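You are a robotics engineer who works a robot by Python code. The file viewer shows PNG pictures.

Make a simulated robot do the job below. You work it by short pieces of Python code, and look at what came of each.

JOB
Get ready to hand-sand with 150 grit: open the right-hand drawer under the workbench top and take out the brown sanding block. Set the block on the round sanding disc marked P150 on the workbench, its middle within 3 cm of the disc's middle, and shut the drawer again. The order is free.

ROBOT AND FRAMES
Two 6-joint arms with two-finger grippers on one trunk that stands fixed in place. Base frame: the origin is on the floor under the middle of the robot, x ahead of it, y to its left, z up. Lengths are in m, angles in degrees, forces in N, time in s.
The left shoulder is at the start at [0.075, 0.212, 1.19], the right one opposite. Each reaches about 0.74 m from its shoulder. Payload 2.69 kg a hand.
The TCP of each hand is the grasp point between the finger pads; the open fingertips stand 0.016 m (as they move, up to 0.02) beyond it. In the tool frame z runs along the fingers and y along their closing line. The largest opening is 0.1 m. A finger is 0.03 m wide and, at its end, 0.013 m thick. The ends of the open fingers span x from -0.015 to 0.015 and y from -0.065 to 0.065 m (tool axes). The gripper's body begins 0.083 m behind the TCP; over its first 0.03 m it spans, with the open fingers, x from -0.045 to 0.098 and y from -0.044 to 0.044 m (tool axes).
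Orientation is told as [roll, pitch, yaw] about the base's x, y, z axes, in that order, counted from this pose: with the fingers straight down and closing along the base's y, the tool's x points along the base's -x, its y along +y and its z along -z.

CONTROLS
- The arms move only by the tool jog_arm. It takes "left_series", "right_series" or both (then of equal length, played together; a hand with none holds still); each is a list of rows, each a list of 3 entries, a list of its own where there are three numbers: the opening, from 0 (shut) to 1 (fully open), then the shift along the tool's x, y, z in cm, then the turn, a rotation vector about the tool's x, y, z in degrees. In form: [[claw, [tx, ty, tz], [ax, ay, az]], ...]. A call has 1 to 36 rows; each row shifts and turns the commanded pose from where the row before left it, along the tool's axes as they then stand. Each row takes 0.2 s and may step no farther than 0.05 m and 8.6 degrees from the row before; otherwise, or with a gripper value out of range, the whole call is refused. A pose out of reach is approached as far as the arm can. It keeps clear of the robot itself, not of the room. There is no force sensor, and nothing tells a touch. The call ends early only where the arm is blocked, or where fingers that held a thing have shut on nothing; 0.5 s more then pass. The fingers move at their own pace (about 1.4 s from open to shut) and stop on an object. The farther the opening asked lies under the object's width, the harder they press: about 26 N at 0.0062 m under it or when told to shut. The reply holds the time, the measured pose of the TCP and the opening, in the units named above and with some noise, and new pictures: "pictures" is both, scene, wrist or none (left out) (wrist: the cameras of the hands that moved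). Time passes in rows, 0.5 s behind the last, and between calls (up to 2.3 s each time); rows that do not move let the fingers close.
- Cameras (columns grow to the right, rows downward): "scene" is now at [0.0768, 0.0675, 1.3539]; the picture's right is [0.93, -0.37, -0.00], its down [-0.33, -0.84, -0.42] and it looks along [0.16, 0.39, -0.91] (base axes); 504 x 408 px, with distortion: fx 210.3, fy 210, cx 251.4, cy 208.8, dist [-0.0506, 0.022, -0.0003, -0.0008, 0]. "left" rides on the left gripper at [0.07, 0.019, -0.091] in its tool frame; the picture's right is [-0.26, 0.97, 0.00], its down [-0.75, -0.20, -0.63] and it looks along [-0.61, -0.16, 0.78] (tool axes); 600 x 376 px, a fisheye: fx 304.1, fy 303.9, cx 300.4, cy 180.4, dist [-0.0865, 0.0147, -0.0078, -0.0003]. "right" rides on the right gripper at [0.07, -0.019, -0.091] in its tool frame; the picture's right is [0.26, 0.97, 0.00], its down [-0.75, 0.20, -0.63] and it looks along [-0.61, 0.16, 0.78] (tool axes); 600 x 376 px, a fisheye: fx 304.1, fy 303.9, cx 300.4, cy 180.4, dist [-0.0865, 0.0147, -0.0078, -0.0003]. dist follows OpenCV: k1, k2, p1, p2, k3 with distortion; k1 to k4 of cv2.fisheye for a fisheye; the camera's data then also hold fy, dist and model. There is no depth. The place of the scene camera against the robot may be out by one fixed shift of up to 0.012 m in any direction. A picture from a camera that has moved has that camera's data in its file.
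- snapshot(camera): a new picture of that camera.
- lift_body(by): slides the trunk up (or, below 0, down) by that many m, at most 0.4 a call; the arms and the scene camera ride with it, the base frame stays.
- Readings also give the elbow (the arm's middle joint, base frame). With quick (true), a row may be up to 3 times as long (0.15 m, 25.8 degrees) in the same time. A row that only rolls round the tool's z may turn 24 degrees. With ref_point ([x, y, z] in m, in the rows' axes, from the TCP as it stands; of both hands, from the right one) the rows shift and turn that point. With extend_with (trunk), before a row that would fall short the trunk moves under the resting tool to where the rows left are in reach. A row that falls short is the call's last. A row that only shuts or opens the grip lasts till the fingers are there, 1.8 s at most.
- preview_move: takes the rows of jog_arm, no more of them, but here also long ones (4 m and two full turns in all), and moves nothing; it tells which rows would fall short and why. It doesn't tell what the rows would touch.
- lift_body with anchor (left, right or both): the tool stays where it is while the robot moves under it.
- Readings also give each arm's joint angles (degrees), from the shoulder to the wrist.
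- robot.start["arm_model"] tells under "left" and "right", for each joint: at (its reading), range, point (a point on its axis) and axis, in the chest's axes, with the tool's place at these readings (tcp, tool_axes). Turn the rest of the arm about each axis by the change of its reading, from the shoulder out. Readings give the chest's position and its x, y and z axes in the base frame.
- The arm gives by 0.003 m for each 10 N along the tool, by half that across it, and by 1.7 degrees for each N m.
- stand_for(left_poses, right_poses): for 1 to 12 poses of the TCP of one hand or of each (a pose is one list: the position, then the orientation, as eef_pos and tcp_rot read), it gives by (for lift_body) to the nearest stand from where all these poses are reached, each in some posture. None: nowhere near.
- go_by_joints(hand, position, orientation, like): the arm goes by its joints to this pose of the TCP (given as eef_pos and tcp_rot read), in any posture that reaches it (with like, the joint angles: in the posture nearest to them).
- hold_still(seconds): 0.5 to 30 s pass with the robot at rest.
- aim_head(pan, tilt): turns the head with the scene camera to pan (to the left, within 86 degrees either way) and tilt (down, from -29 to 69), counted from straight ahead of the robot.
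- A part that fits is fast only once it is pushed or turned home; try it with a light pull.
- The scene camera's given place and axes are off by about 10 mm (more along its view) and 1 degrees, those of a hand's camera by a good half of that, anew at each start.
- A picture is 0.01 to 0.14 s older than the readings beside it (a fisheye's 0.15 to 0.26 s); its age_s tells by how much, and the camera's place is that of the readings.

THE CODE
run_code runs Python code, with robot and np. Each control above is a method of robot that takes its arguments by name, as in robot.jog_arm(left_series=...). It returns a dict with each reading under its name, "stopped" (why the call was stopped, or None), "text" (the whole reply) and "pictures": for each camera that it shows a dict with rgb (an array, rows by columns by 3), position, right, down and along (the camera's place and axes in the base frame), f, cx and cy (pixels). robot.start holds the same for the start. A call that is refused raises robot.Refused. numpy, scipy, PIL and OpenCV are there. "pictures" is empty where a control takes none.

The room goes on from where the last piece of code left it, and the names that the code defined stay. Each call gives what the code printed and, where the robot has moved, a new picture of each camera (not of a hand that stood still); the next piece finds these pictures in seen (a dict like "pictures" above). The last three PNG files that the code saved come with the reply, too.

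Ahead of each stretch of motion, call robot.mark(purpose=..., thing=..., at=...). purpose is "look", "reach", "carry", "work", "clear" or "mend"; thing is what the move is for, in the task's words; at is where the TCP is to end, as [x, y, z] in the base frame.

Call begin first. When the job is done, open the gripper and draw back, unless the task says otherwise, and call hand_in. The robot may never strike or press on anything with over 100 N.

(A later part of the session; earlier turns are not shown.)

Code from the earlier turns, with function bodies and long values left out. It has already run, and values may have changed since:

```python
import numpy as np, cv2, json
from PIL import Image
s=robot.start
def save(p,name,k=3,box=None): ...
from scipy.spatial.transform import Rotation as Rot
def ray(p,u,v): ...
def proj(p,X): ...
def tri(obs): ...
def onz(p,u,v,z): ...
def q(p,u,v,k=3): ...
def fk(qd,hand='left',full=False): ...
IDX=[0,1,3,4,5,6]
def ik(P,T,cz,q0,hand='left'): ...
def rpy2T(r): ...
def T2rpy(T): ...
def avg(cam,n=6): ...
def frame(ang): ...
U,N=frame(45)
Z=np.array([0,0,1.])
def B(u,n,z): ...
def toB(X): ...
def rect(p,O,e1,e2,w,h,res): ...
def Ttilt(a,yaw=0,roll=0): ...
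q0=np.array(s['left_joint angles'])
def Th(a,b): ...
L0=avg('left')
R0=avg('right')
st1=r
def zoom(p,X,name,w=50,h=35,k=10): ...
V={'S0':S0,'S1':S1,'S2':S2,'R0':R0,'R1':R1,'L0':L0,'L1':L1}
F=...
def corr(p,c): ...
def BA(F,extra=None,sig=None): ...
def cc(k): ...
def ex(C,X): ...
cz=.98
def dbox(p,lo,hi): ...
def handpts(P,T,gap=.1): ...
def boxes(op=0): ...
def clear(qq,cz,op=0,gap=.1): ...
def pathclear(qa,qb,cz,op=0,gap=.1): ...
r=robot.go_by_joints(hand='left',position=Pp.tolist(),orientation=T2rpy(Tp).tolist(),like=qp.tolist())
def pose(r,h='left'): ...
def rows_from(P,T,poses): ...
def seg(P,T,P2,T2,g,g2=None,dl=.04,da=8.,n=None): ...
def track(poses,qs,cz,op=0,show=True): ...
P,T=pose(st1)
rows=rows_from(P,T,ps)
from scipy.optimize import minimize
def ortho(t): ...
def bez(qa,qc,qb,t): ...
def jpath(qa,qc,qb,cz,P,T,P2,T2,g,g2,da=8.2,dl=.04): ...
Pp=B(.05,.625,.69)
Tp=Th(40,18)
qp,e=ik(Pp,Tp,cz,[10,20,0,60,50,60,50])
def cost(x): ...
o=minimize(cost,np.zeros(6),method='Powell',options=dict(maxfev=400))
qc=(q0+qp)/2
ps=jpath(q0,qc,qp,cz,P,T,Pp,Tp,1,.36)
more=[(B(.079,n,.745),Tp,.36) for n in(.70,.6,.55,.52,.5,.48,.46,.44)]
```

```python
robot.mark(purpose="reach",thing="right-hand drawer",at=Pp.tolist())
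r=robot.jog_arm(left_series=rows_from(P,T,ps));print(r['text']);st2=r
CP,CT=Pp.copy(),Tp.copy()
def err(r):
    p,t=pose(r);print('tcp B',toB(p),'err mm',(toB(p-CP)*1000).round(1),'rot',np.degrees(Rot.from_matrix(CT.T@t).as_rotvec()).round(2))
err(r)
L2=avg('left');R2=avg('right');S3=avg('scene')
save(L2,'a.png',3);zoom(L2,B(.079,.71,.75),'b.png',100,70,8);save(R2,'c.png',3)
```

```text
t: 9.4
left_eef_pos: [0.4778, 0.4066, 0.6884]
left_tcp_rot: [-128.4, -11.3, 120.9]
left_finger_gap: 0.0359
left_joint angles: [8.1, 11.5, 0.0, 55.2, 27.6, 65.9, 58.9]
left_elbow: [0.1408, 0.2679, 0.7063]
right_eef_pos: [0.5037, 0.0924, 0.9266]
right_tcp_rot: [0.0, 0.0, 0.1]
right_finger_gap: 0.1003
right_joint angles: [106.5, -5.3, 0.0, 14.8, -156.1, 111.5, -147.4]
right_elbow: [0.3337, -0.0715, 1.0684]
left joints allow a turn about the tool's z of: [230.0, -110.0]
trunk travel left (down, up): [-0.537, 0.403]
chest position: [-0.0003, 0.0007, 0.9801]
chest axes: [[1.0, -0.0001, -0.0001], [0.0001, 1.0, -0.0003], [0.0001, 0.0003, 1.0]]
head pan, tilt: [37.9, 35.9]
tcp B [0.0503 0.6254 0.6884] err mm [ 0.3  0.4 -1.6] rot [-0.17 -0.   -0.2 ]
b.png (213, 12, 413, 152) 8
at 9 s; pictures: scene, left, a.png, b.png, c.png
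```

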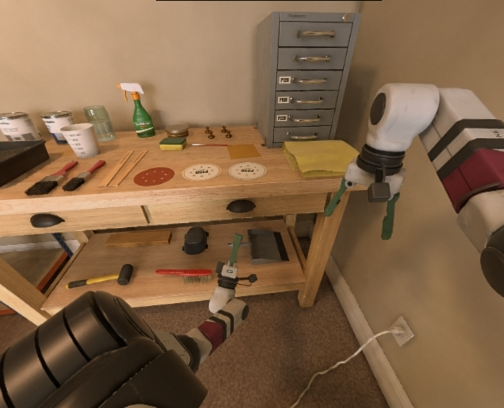

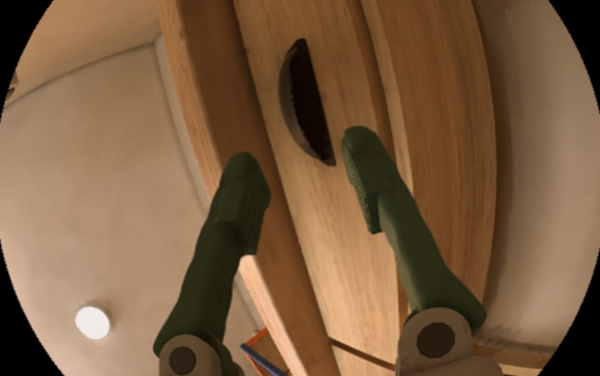

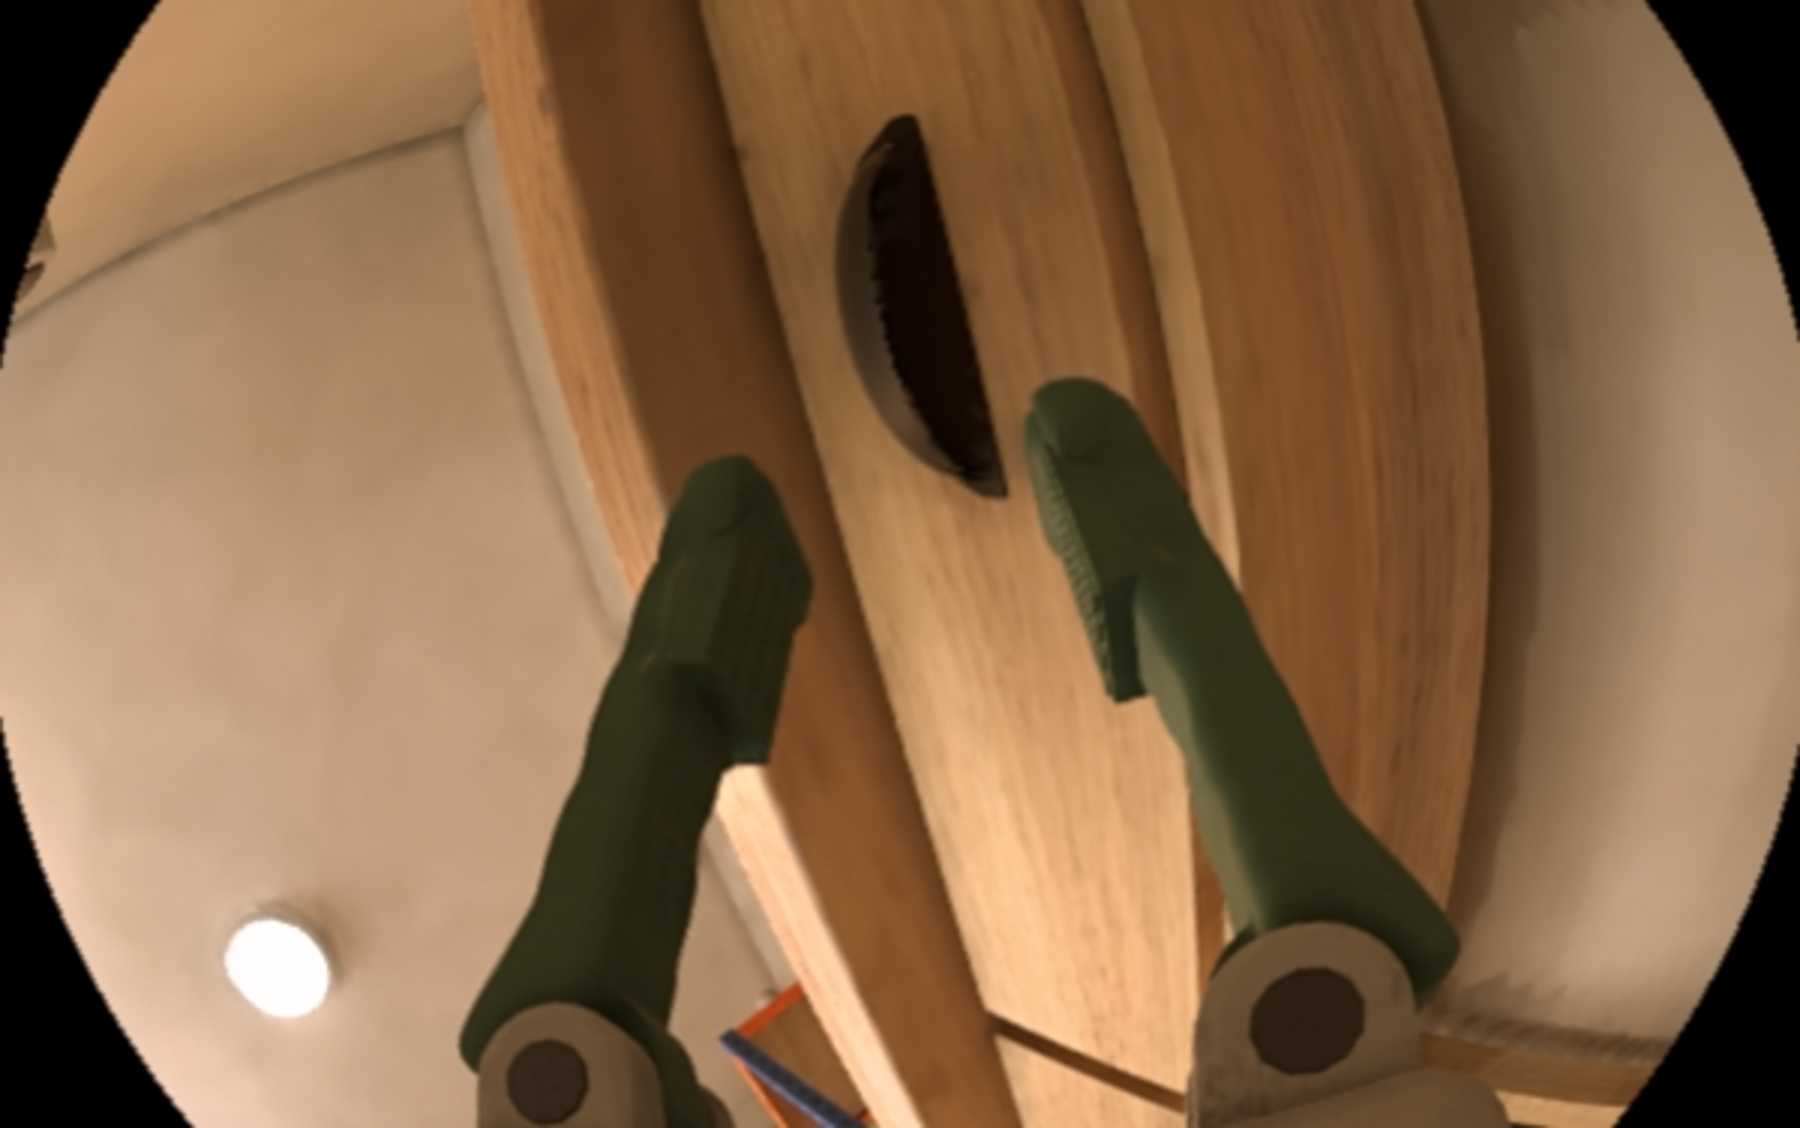

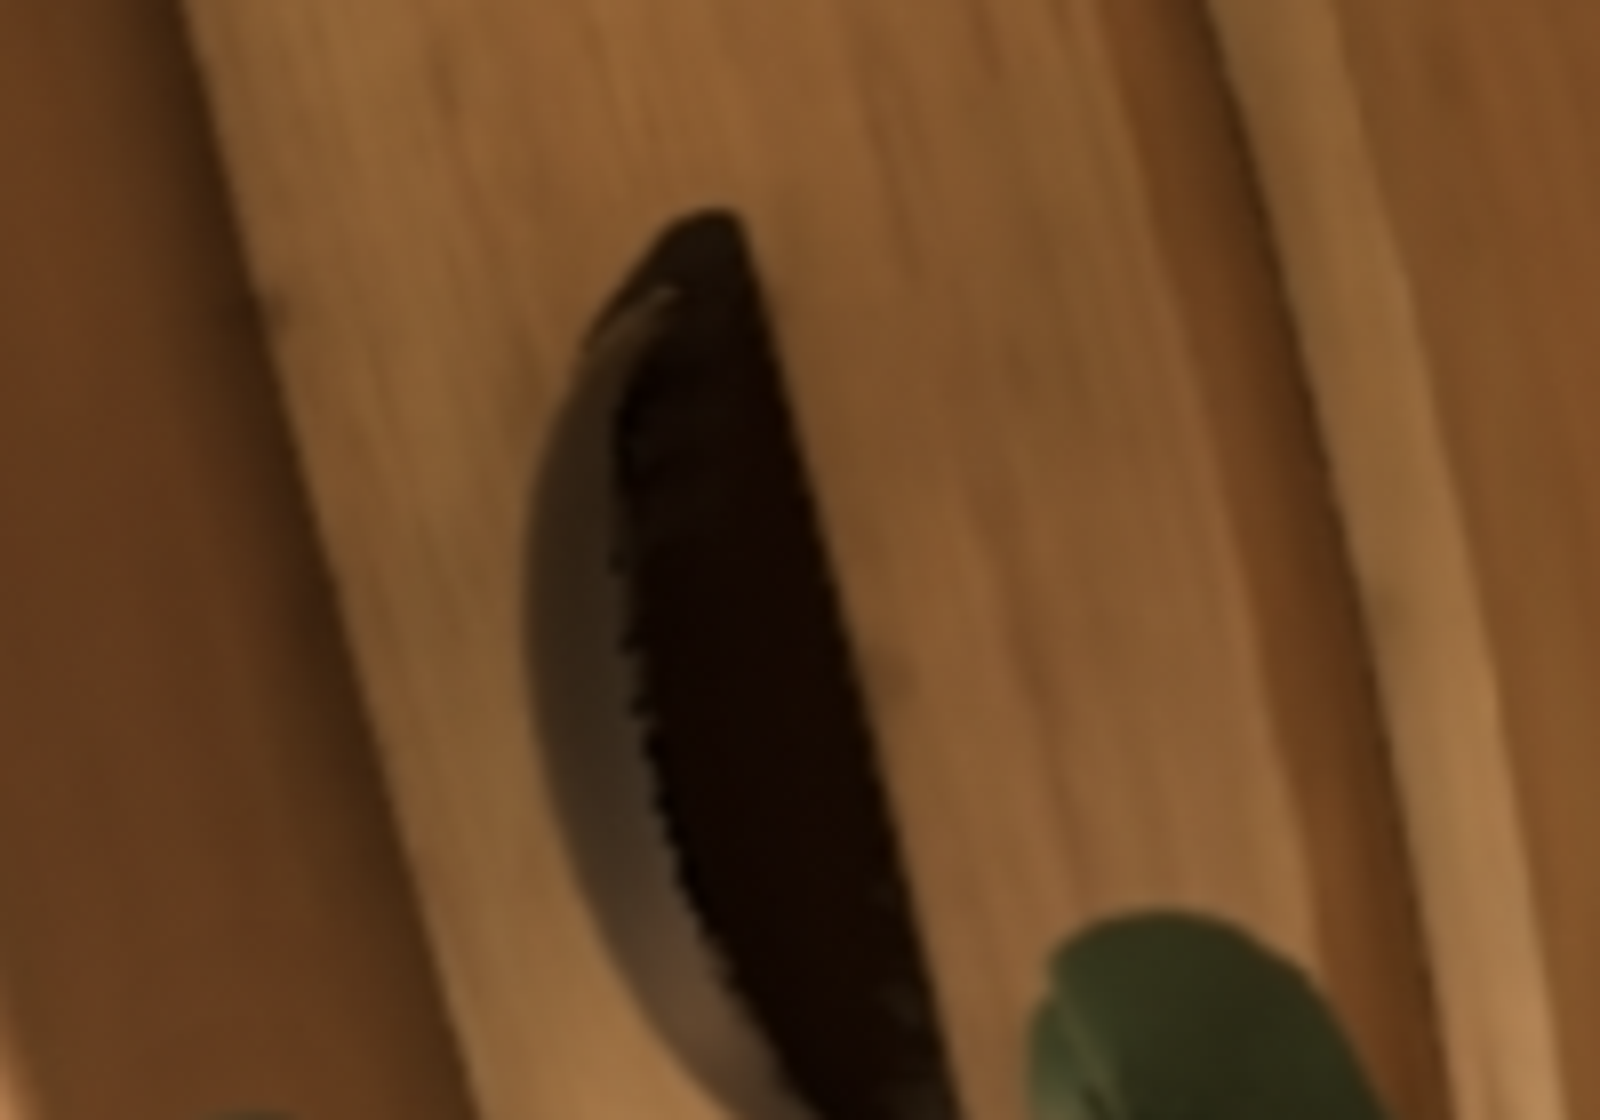

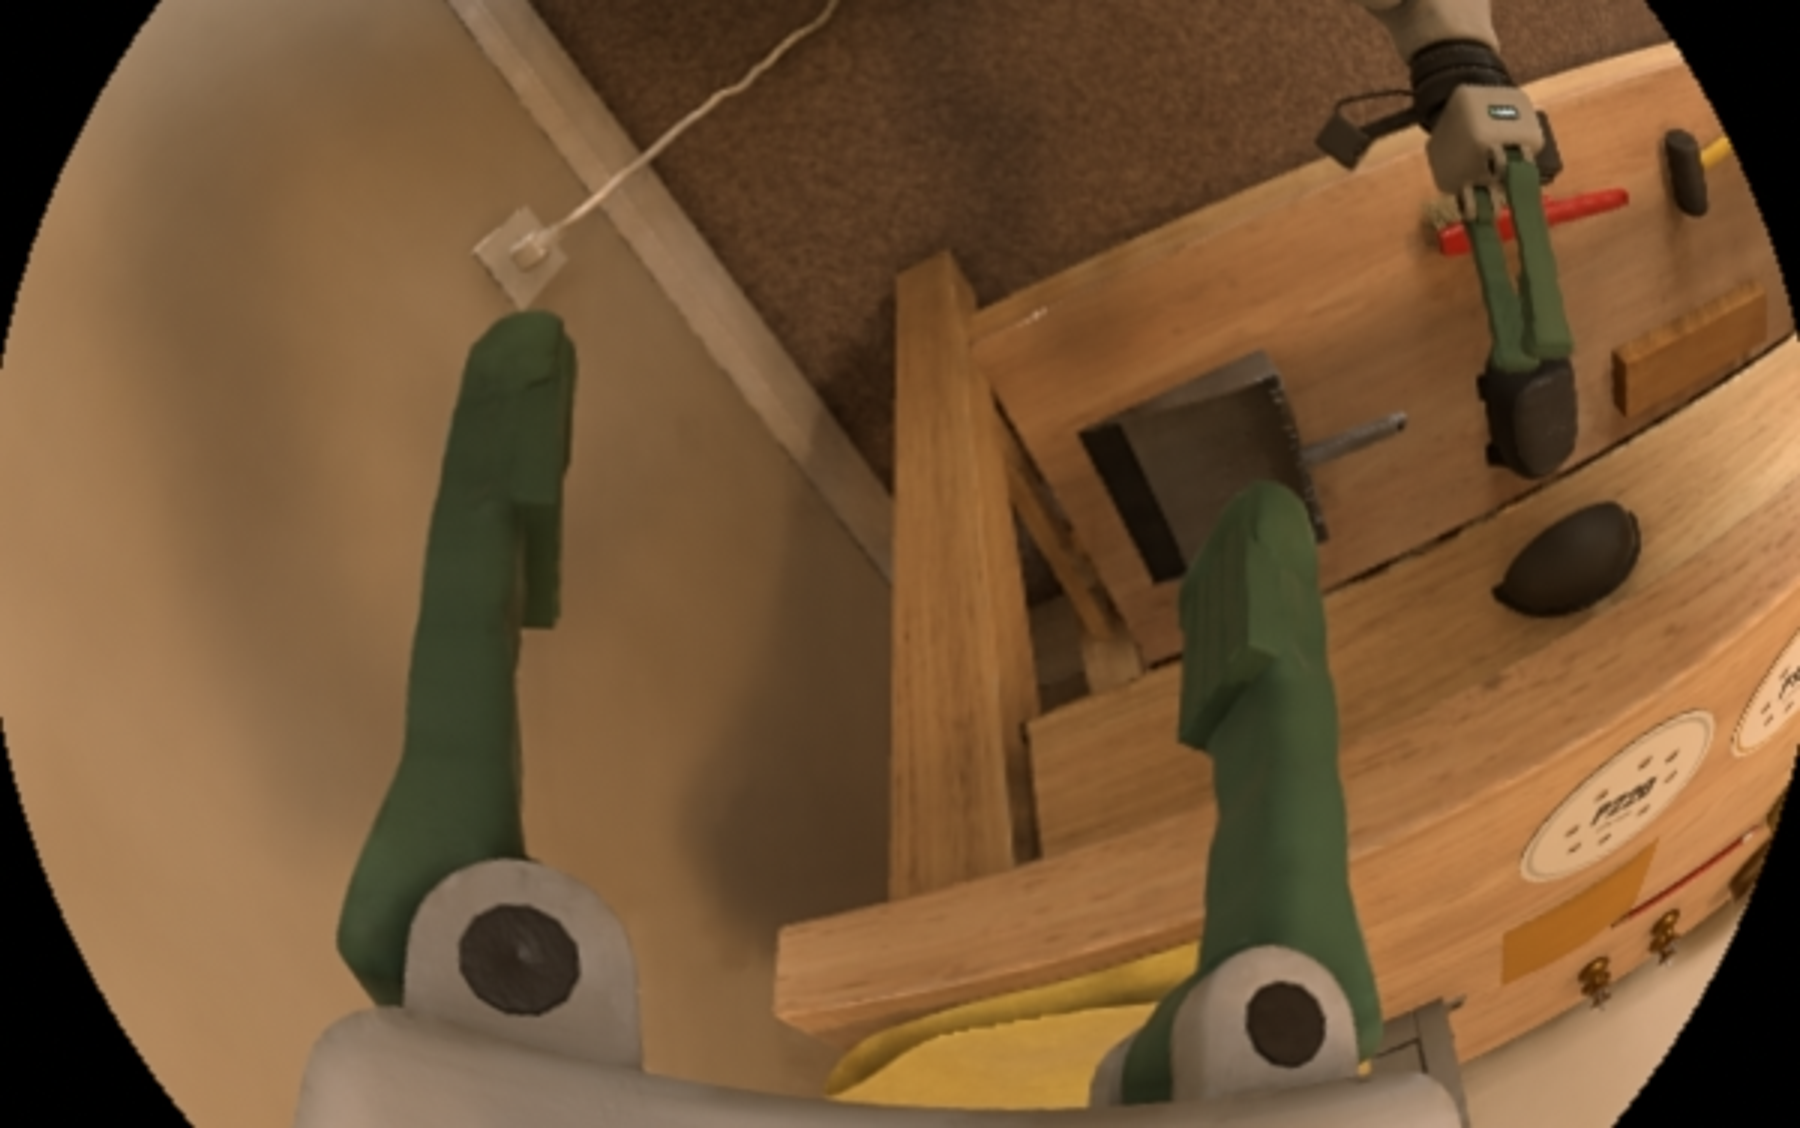

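```python
V.update(L2=L2,R2=R2,S3=S3)
F['hR']=dict(L2=(915,116),R1=(1493,592),S2=(767,620),R0=(1347,379))
F['hL']=dict(L2=(1007,496),R1=(1633,511),S2=(680,627),R0=(1464,325))
F['P150']=dict(R0=(1634,439),L0=(1469,517),S3=(606,518))
def toolcam(p,r,h):
    P,T=pose(r,h);o=dict(p);o['position']=T.T@(p['position']-P)
    for k in('right','down','along'):o[k]=T.T@p[k]
    return o
TL=toolcam(s['pictures']['left'],s,'left');TR=toolcam(s['pictures']['right'],s,'right');print(TL['position'],TR['position'])
fo={'piv':[('L',1,-1,547,1081),('L',1,1,1308,1020),('R',1,-1,519,959),('R',1,1,1286,1024)],
    'pad':[('L',1,-1,566,693),('L',-1,-1,636,781),('L',1,1,1266,555),('L',-1,1,1262,668),('R',1,-1,560,502),('R',-1,-1,557,626),('R',1,1,1249,648),('R',-1,1,1180,741)]}
def fing(C,show=False):
    cams={'L':corr(TL,C[2]),'R':corr(TR,C[1])};res=[]
    for n,ob in fo.items():
        A=np.zeros((3,3));b=np.zeros(3);rs=[]
        for c,sx,sy,u,v in ob:
            o,d=ray(*q(cams[c],u,v));m=np.array([sx,sy,1]);o=o*m;d=d*m;M=np.eye(3)-np.outer(d,d);A+=M;b+=M@o;rs.append((o,M))
        Xp=np.linalg.solve(A,b);rr=np.concatenate([M@(Xp-o) for o,M in rs]);res.append(rr/(.0002 if n=='piv' else .0005))
        if show:print(n,Xp,np.abs(rr).max())
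    return np.concatenate(res)
def ex2(C,X):
    e=X['dBR']-X['dBL'];e[2]=0;e/=np.linalg.norm(e);nn=np.cross(Z,e)
    return np.r_[ex(C,X),fing(C),(X['hR'][2]-X['hL'][2])/.0005,(X['hR']-X['dBR'])@nn/.001,(X['hL']-X['dBL'])@nn/.001]
C,X=BA(F,ex2,dict(dBR=.8,dBL=1,legL=1));fing(C,True)
for n in X:print(n,toB(X[n]),{k:(proj(cc(k),X[n])[0]-((np.array(uv)+.5)/3-.5)).round(1).tolist() for k,uv in F[n].items()})
zr=(X['hR'][2]+X['hL'][2])/2
def gam(a,g=.5): return ((a/255.)**g*255).astype(np.uint8)
ims=[gam(rect(cc(k),B(0.0,.76,zr),U,-N,800,500,0.0002)) for k in('L2','R1','L1','R0')]
Image.fromarray(np.vstack([np.hstack(ims[:2]),np.hstack(ims[2:])])).save('a.png')
save(gam(L2['rgb']),'b.png',6,(200,20,440,260))
```

```text
[ 0.072   0.0183 -0.0911] [ 0.071  -0.0174 -0.0904]
rms 0.6839834870726588
[[ -7.09   7.72 -18.67  -1.12  -0.3   -0.11]
 [ -1.96   0.37 -10.86   0.06  -0.01  -0.18]
 [ -1.55  -4.62  -8.51   0.14   0.41   0.02]]
[[2.53 2.15 2.2  0.15 0.17 0.12]
 [0.35 1.23 1.52 0.15 0.12 0.12]
 [0.35 1.27 1.49 0.14 0.14 0.14]]
piv [ 0.0116  0.0333 -0.0748] 7.14425882073759e-05
pad [ 0.0101  0.0441 -0.0202] 0.00039408628505443024
P150 [-0.0512  0.7623  0.8792] {'R0': [0.2, 0.9], 'L0': [-0.6, -0.0], 'S3': [-0.5, -0.5]}
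P220 [0.1002 0.7513 0.8796] {'S0': [-0.3, 0.1], 'S1': [0.5, 0.2], 'S2': [0.1, 0.3], 'R0': [-0.0, 0.4], 'R1': [0.4, -0.6], 'L0': [-0.1, 0.4]}
red [-0.2003  0.7517  0.8794] {'S0': [0.1, -0.4], 'S1': [0.3, 0.2], 'R0': [0.1, 0.5], 'L0': [-0.2, -0.1]}
ct [0.4993 0.6644 0.8792] {'S0': [-0.2, -0.4], 'S1': [0.7, 0.7], 'R0': [0.0, 0.3], 'R1': [1.0, -0.7], 'L0': [-0.3, 1.5]}
cb [0.5002 0.6631 0.8327] {'S0': [-0.3, 0.2], 'S1': [0.2, 0.1], 'R0': [-0.1, 0.3], 'R1': [0.8, -0.1], 'L0': [-0.1, 0.1]}
dBR [0.3842 0.7176 0.7072] {'S0': [-1.5, 0.3], 'S1': [-0.2, 0.4], 'S2': [-0.6, 0.0], 'R0': [-0.6, -0.2], 'R1': [1.3, 0.3], 'L0': [-1.2, 2.1], 'L1': [-0.6, -0.0]}
dBL [-0.2468  0.7206  0.7077] {'S0': [0.4, 0.0], 'S1': [0.1, 0.3], 'S2': [2.1, 0.5], 'R0': [0.1, 0.3], 'L0': [-0.6, -2.2]}
pFR [0.1621 0.8617 0.8799] {'S0': [-0.6, -0.0], 'S1': [0.0, -0.5], 'S2': [0.5, 0.0], 'R0': [-0.3, 1.6], 'R1': [0.7, -0.9], 'L0': [-0.6, -0.3]}
pFL [0.0475 0.8544 0.8791] {'S0': [-0.2, -0.8], 'S1': [1.0, -0.1], 'S2': [0.6, -0.1], 'R0': [-0.3, 0.6], 'R1': [0.9, -1.0]}
pBR [0.1504 0.9958 0.8803] {'S0': [0.0, 0.2], 'S1': [-0.8, 0.1], 'S2': [-0.7, -0.1], 'R0': [-0.5, 0.4], 'R1': [-0.1, -0.7]}
duF [0.3407 0.8629 0.2453] {'S0': [0.2, 0.2], 'S1': [-0.2, -0.1], 'S2': [0.4, 0.3], 'R0': [-0.3, -0.0], 'R1': [0.6, -0.3], 'L0': [-0.3, 0.4], 'L1': [0.4, -0.1]}
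duB [0.3432 1.1088 0.2381] {'S0': [-0.1, 0.3], 'S2': [0.1, 0.5], 'R1': [0.6, 0.1], 'L1': [0.1, -0.1]}
legL [ 0.3977  0.7087 -0.    ] {'S0': [-2.3, -0.1], 'S1': [0.6, -0.3], 'S2': [0.6, 0.5], 'R0': [-0.3, -0.4], 'R1': [0.4, -0.2], 'L0': [0.4, 0.4], 'L1': [0.1, 0.5]}
legR [0.4683 0.7074 0.0008] {'S0': [0.1, -0.0], 'S1': [-0.1, 0.0], 'S2': [0.3, -0.2], 'R0': [-0.7, -0.1], 'R1': [0.2, 0.4], 'L0': [0.2, -0.3], 'L1': [-0.0, -0.6]}
hR [0.1217 0.7187 0.752 ] {'L2': [0.0, -1.0], 'R1': [0.5, -0.7], 'S2': [-0.4, 0.7], 'R0': [0.6, 0.8]}
hL [0.0196 0.7179 0.7519] {'L2': [0.0, -0.4], 'R1': [-0.4, 0.3], 'S2': [-0.3, 0.6], 'R0': [0.4, 0.9]}
at 9 s; pictures: a.png, b.png
```

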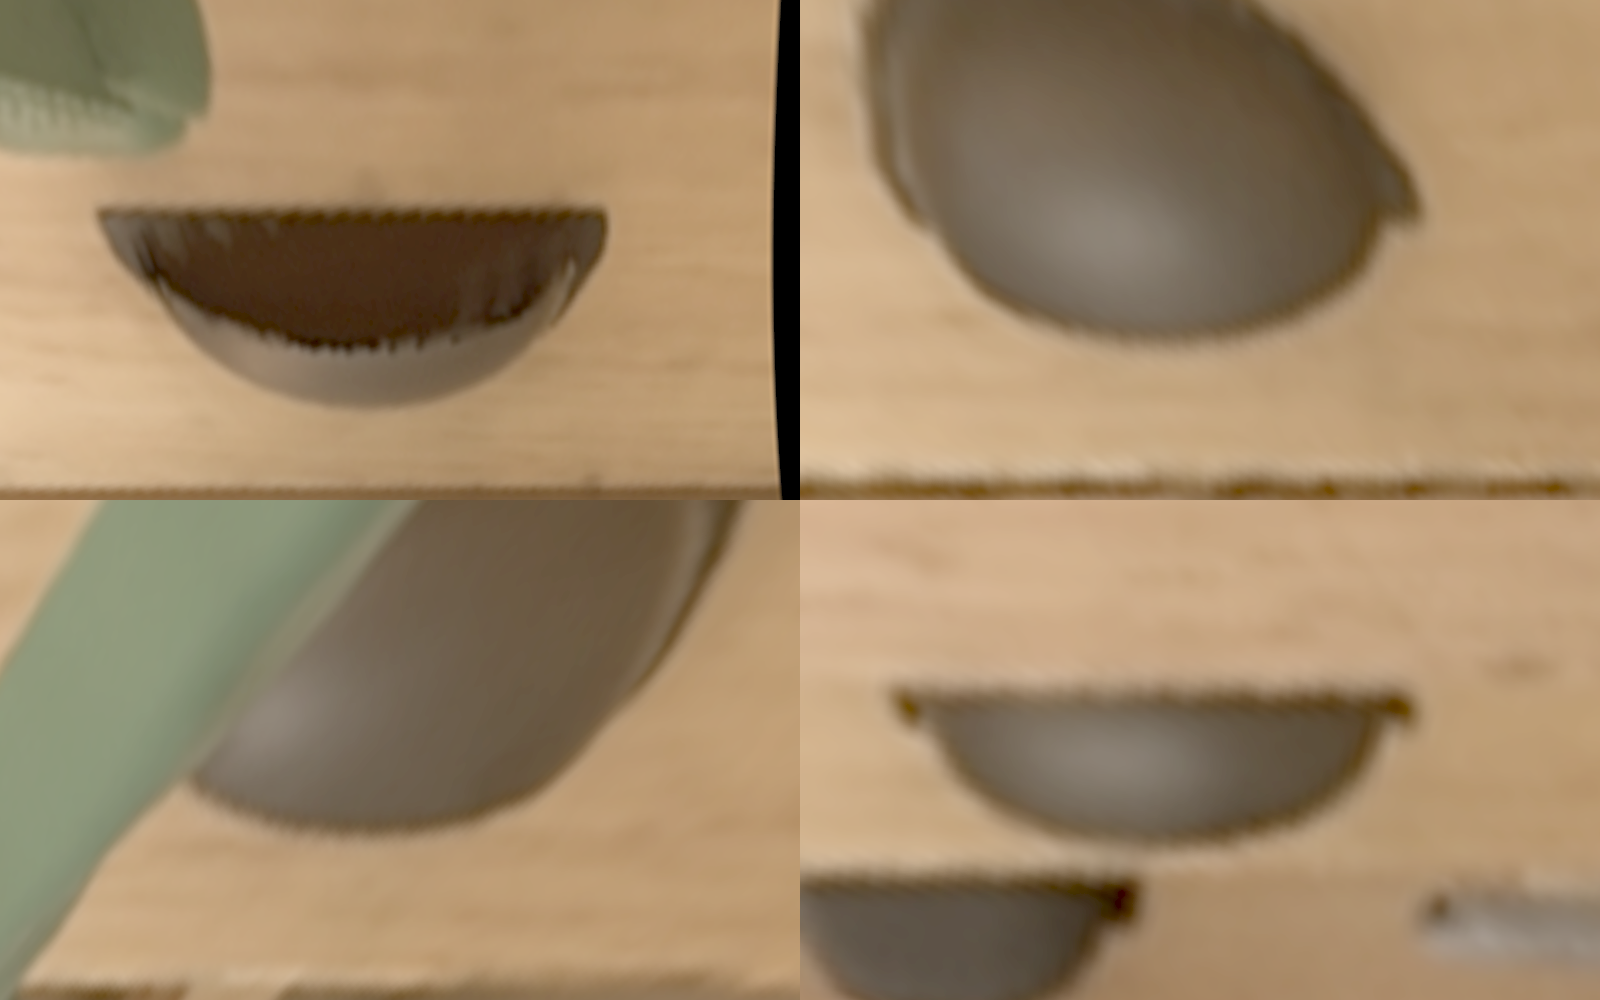

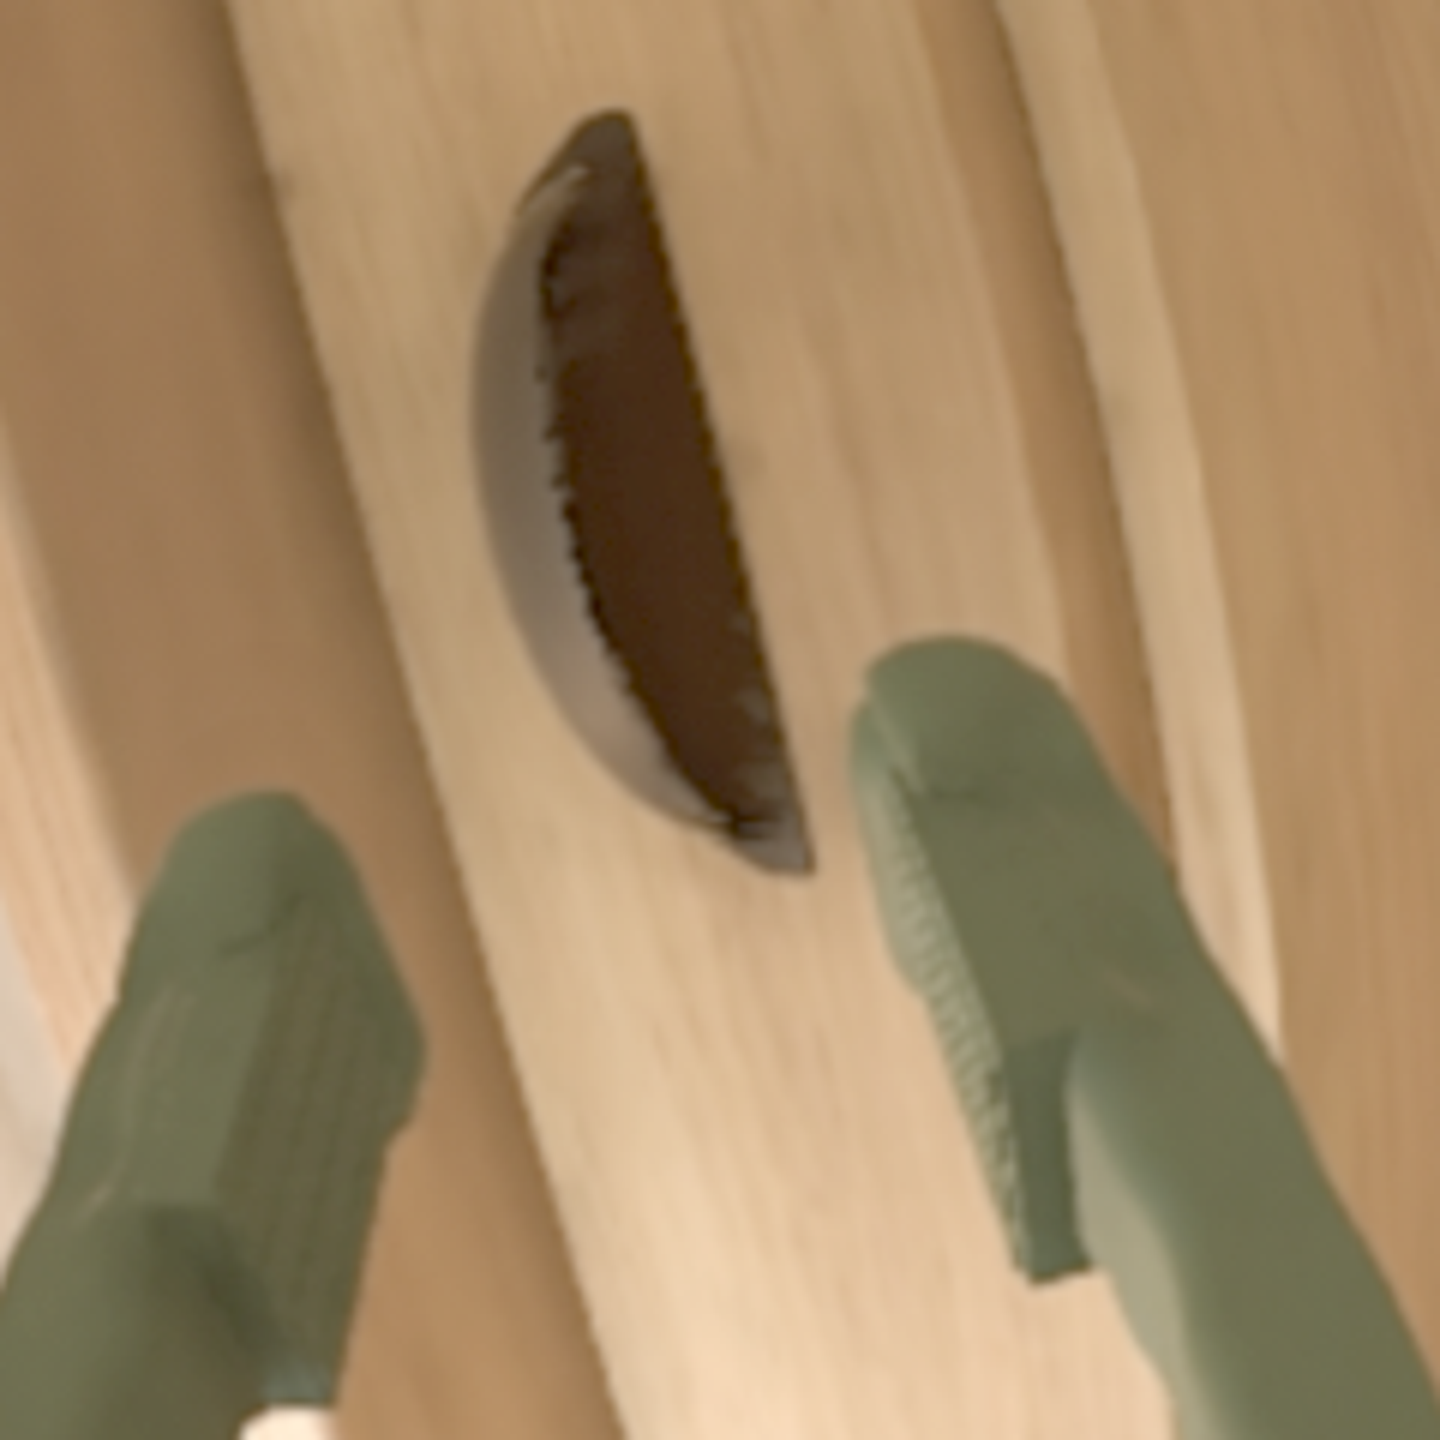

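```python
ex_,ey_,ez_=np.eye(3)
def grid(im,step,col=(0,255,255)):
    im=im.copy();o=im.copy()
    o[::step]=col;o[:,::step]=col
    return (im*.65+o*.35).astype(np.uint8)
def prof(cam,c,rgb,x=.014):
    p=corr(cam,c);p['rgb']=gam(rgb,.6);return grid(rect(p,np.array([x,-.08,.03]),ey_,-ez_,800,600,.0002),50)
a=prof(TL,C[2],L0['rgb']);b=prof(TR,C[1],R0['rgb']);c=prof(TL,C[2],L2['rgb']);d=prof(TL,np.zeros(6),L0['rgb'])
Image.fromarray(np.vstack([np.hstack([a,b]),np.hstack([c,d])])).save('a.png')
P,T=pose(st2)
def over(k,pts,name,w=50,h=50,kk=10,ctr=None,g=.7):
    p=cc(k);uv=proj(p,pts);c=uv.mean(0) if ctr is None else proj(p,ctr)[0];box=(int(c[0])-w,int(c[1])-h,int(c[0])+w,int(c[1])+h)
    im=np.array(Image.fromarray(gam(p['rgb'],g)).crop(box).resize((2*w*kk,2*h*kk),Image.BICUBIC))
    for u,v in uv: cv2.circle(im,(int((u-box[0]+.5)*kk),int((v-box[1]+.5)*kk)),3,(0,255,255),-1)
    if name:Image.fromarray(im).save(name)
    print(k,box,kk);return im
tp=np.array([[x,y,.017] for x in(-.015,.015) for y in(-.022,.022)]+[[x,y,-.0748] for x in(-.0116,.0116) for y in(-.0333,.0333)])
over('R2',P+tp@T.T,'b.png',50,55);over('S3',P+tp@T.T,'c.png',35,40,14)
```

```text
R2 (455, 36, 555, 146) 10
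S3 (200, 208, 270, 288) 14
at 9 s; pictures: a.png, b.png, c.png
```

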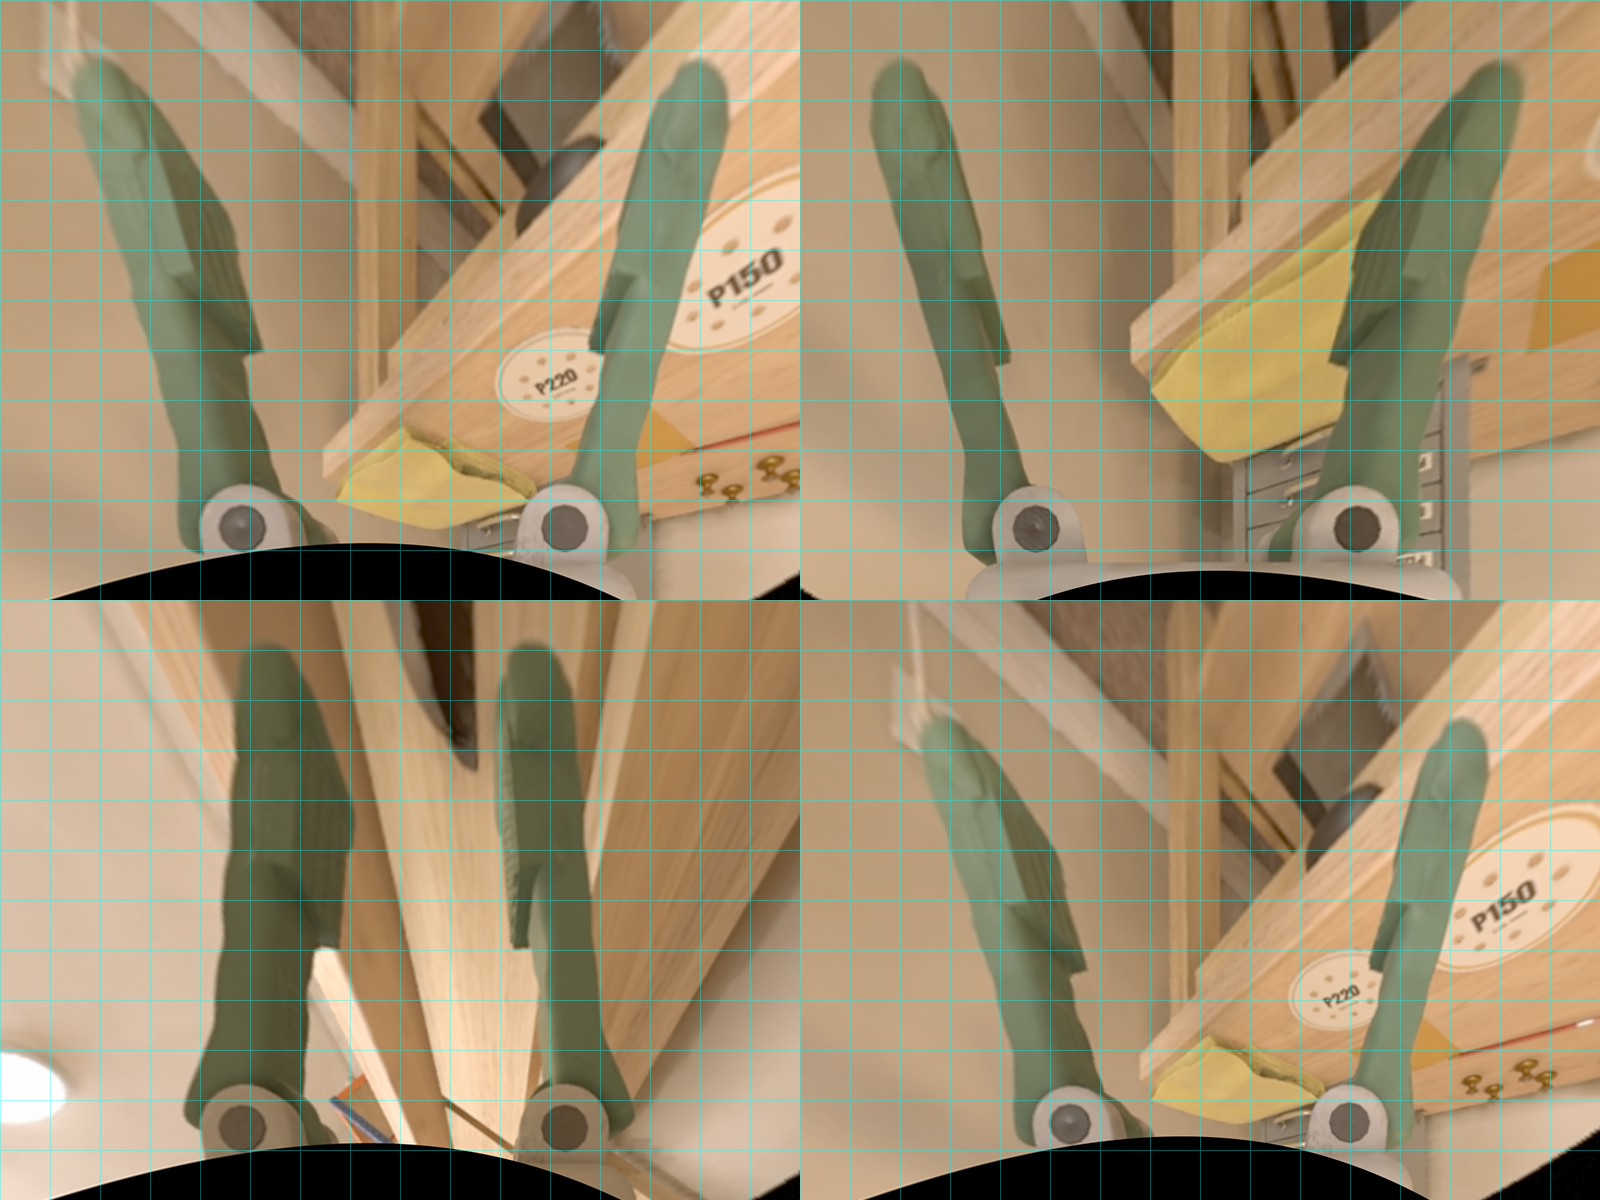

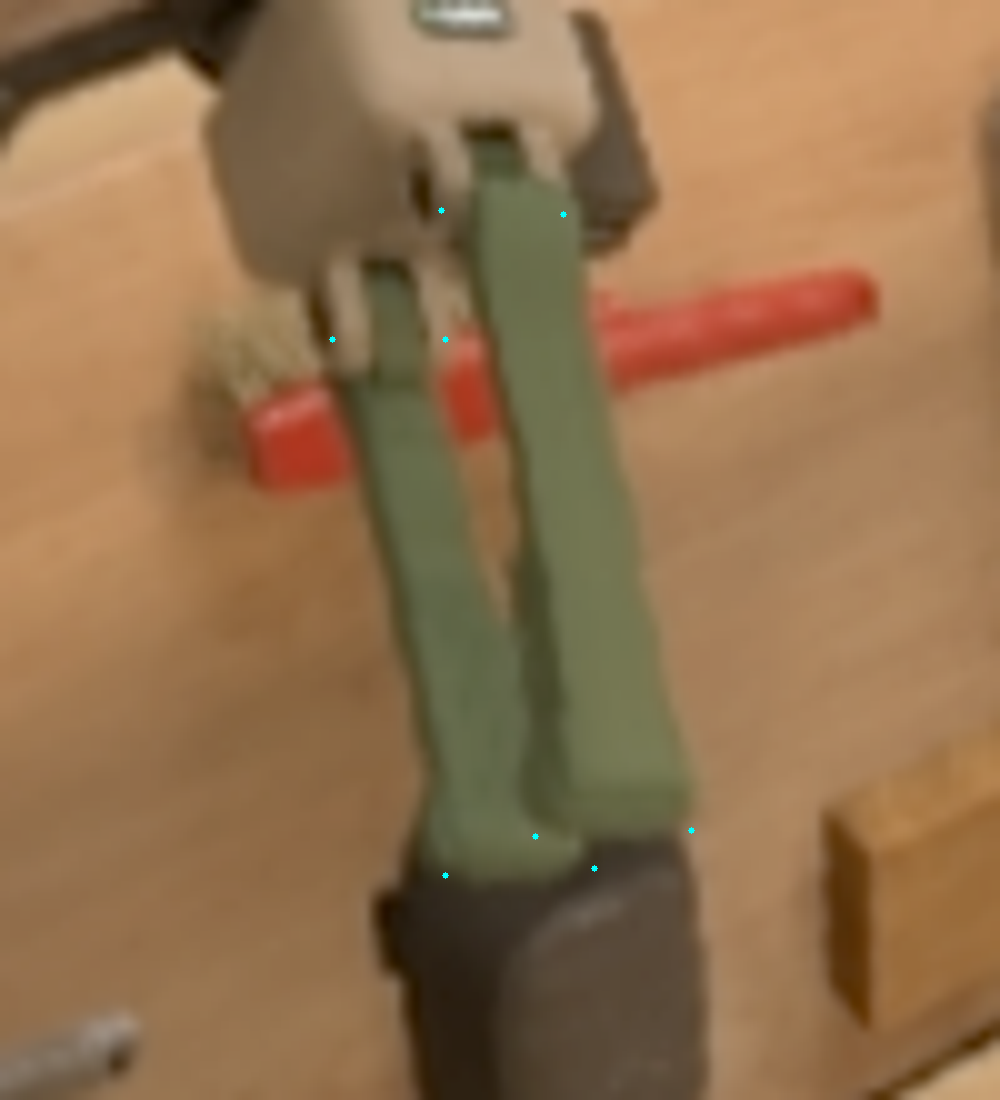

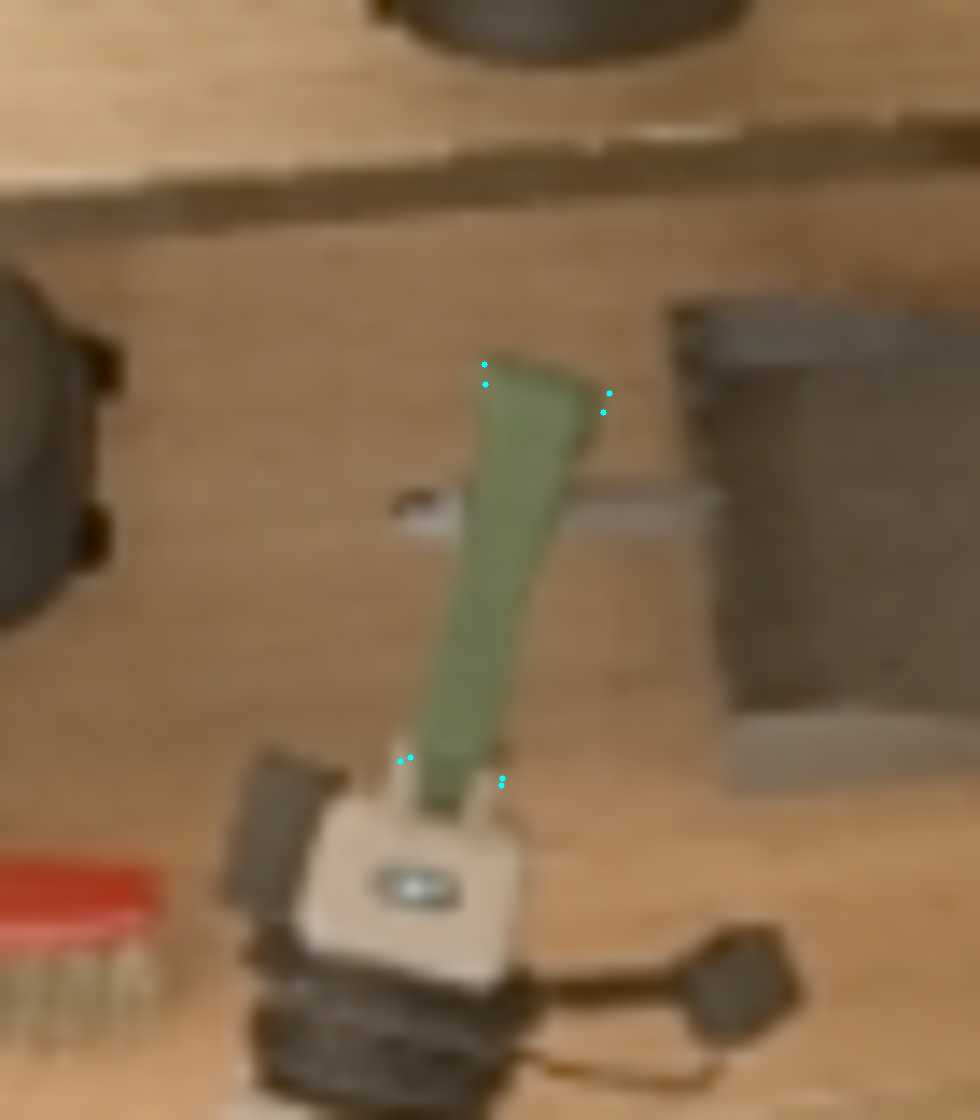

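```python
# fingertip centres seen in the rectified profiles (plane x=.014), as pixels
def rp(cam,c,px,py): return proj(corr(cam,c),np.array([.014,-.08+px*.0002,.03-py*.0002]))[0]
tipobs=[('L',-1,rp(TL,C[2],103,90)),('L',1,rp(TL,C[2],697,91)),('R',-1,rp(TR,C[1],103,91)),('R',1,rp(TR,C[1],695,90))]
P2_,T2_=pose(st2)
def ex3(C,X):
    cams={'L':corr(TL,C[2]),'R':corr(TR,C[1])};res=[]
    for c,sy,uv in tipobs: res.append((proj(cams[c],[.014,sy*.0587,.0098])[0]-uv)/2.0)
    pr=corr(R2,C[1])
    res.append((proj(pr,P2_+T2_@[0,-.028,.0135])[0]-[455+61.0-.5,36+80.3-.5])/1.)
    res.append((proj(pr,P2_+T2_@[0,.028,.0135])[0]-[455+50.2-.5,36+84.8-.5])/1.)
    return np.r_[ex2(C,X),np.concatenate(res)]
SG=dict(dBR=.8,dBL=1,legL=1)
C,X=BA(F,ex3,SG);fing(C,True)
for n in('P150','ct','cb','dBR','dBL','hR','hL'):print(n,toB(X[n]))
for a,b in((45,12),(45,18),(50,18),(45,24),(52,22)):
    Tg=Th(a,b);ns=[.68,.6,.52,.50,.49,.48,.47,.46,.45,.44,.43,.42,.41,.40]
    t=robot.preview_move(left_series=rows_from(CP,CT,[(B(.06,n,.753),Tg,.2) for n in ns]))['text']
    print(a,b,ik(B(.06,.68,.753),Tg,cz,qp)[0].round(0),t[:150])
```

```text
rms 0.6784223258096949
[[ -6.79   6.8  -19.57  -1.13  -0.35  -0.1 ]
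 [ -2.05   1.49 -11.42   0.1    0.05  -0.21]
 [ -1.64  -3.44  -9.12   0.2    0.45  -0.03]]
[[2.44 1.9  1.8  0.14 0.16 0.12]
 [0.32 0.57 0.89 0.13 0.11 0.1 ]
 [0.33 0.58 0.86 0.13 0.13 0.13]]
piv [ 0.0115  0.0331 -0.0761] 6.239443397006274e-05
pad [ 0.01    0.0439 -0.0218] 0.00040538683459890733
P150 [-0.0514  0.7624  0.8803]
ct [0.499  0.6649 0.8801]
cb [0.5001 0.6637 0.8334]
dBR [0.384  0.7181 0.7078]
dBL [-0.2475  0.7209  0.7083]
hR [0.1213 0.7191 0.7526]
hL [0.0186 0.7185 0.7525]
45 12 [18. 16.  0. 54. 35. 65. 54.] left hand would fall short: row 7, 8, 9, 10, 11, 12, 13, 14 (row 7: the arm would meet the robot's body; short by 0.008 m and 0.0 degrees; the last po
45 18 [15. 18.  0. 55. 31. 62. 58.] left hand would fall short: row 8, 9, 10, 11, 12, 13, 14 (row 8: the arm would meet the robot's body; short by 0.006 m and 0.0 degrees; the last pose 
50 18 [21. 19.  0. 40. 26. 74. 62.] left hand would fall short: row 10, 11, 12, 13, 14 (row 10: the arm would meet the robot's body; short by 0.01 m and 0.0 degrees; the last pose is in 
45 24 [13. 20.  0. 56. 26. 59. 63.] left hand would fall short: row 10, 11, 12, 13, 14 (row 10: the arm would meet the robot's body; short by 0.013 m and 0.0 degrees; the last pose is in
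52 22 [23. 20.  0. 33. 22. 78. 66.] left hand would fall short: row 11, 12, 13, 14 (row 11: the arm would meet the robot's body; short by 0.005 m and 0.0 degrees; the last pose is in rea
at 9 s; pictures: scene
```

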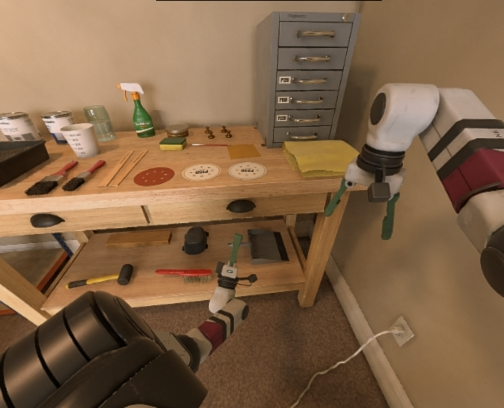

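```python
G=.36
def go(poses,**kw):
    global CP,CT,G,r
    r=robot.jog_arm(left_series=rows_from(CP,CT,poses),**kw)
    CP,CT,G=poses[-1]
    print('t',r['t'],'stopped',r['stopped'],'gap',r['left_finger_gap'],'q',r['left_joint angles'],'chest',r['chest position']);err(r)
    for l in r['text'].split('\n'):
        if not any(l.startswith(x) for x in('t:','left_','right_','trunk','chest','head','left joints')):print(l)
    return r
Tg=Th(50,18);Pa=B(.057,.671,.737)
robot.mark(purpose="reach",thing="right-hand drawer",at=B(.059,.681,.753).tolist())
st3=go(seg(CP,CT,Pa,Tg,.22,n=4))
L3=avg('left');R3=avg('right');V.update(L3=L3,R3=R3)
def cup(op=0,u0=.070,n0=.7188,z0=.7526):
    th=np.linspace(0,np.pi,15)
    return np.array([B(u0+.045*np.cos(t),n0-op-.026*np.sin(t),z0) for t in th]+[B(u0+x,n0-op,z0) for x in np.linspace(-.0513,.0513,9)])
over('L3',cup(),'a.png',130,110,6);over('R3',cup(),'b.png',50,50,10);
```

```text
t 10.8 stopped None gap 0.022 q [23.4, 17.4, 0.0, 31.9, 25.2, 79.9, 64.3] chest [-0.0002, 0.0006, 0.9801]
tcp B [0.0578 0.6703 0.7365] err mm [ 0.8 -0.7 -0.5] rot [0.02 0.16 0.13]
L3 (205, 15, 465, 235) 6
R3 (472, 128, 572, 228) 10
at 11 s; pictures: scene, left, a.png, b.png
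```

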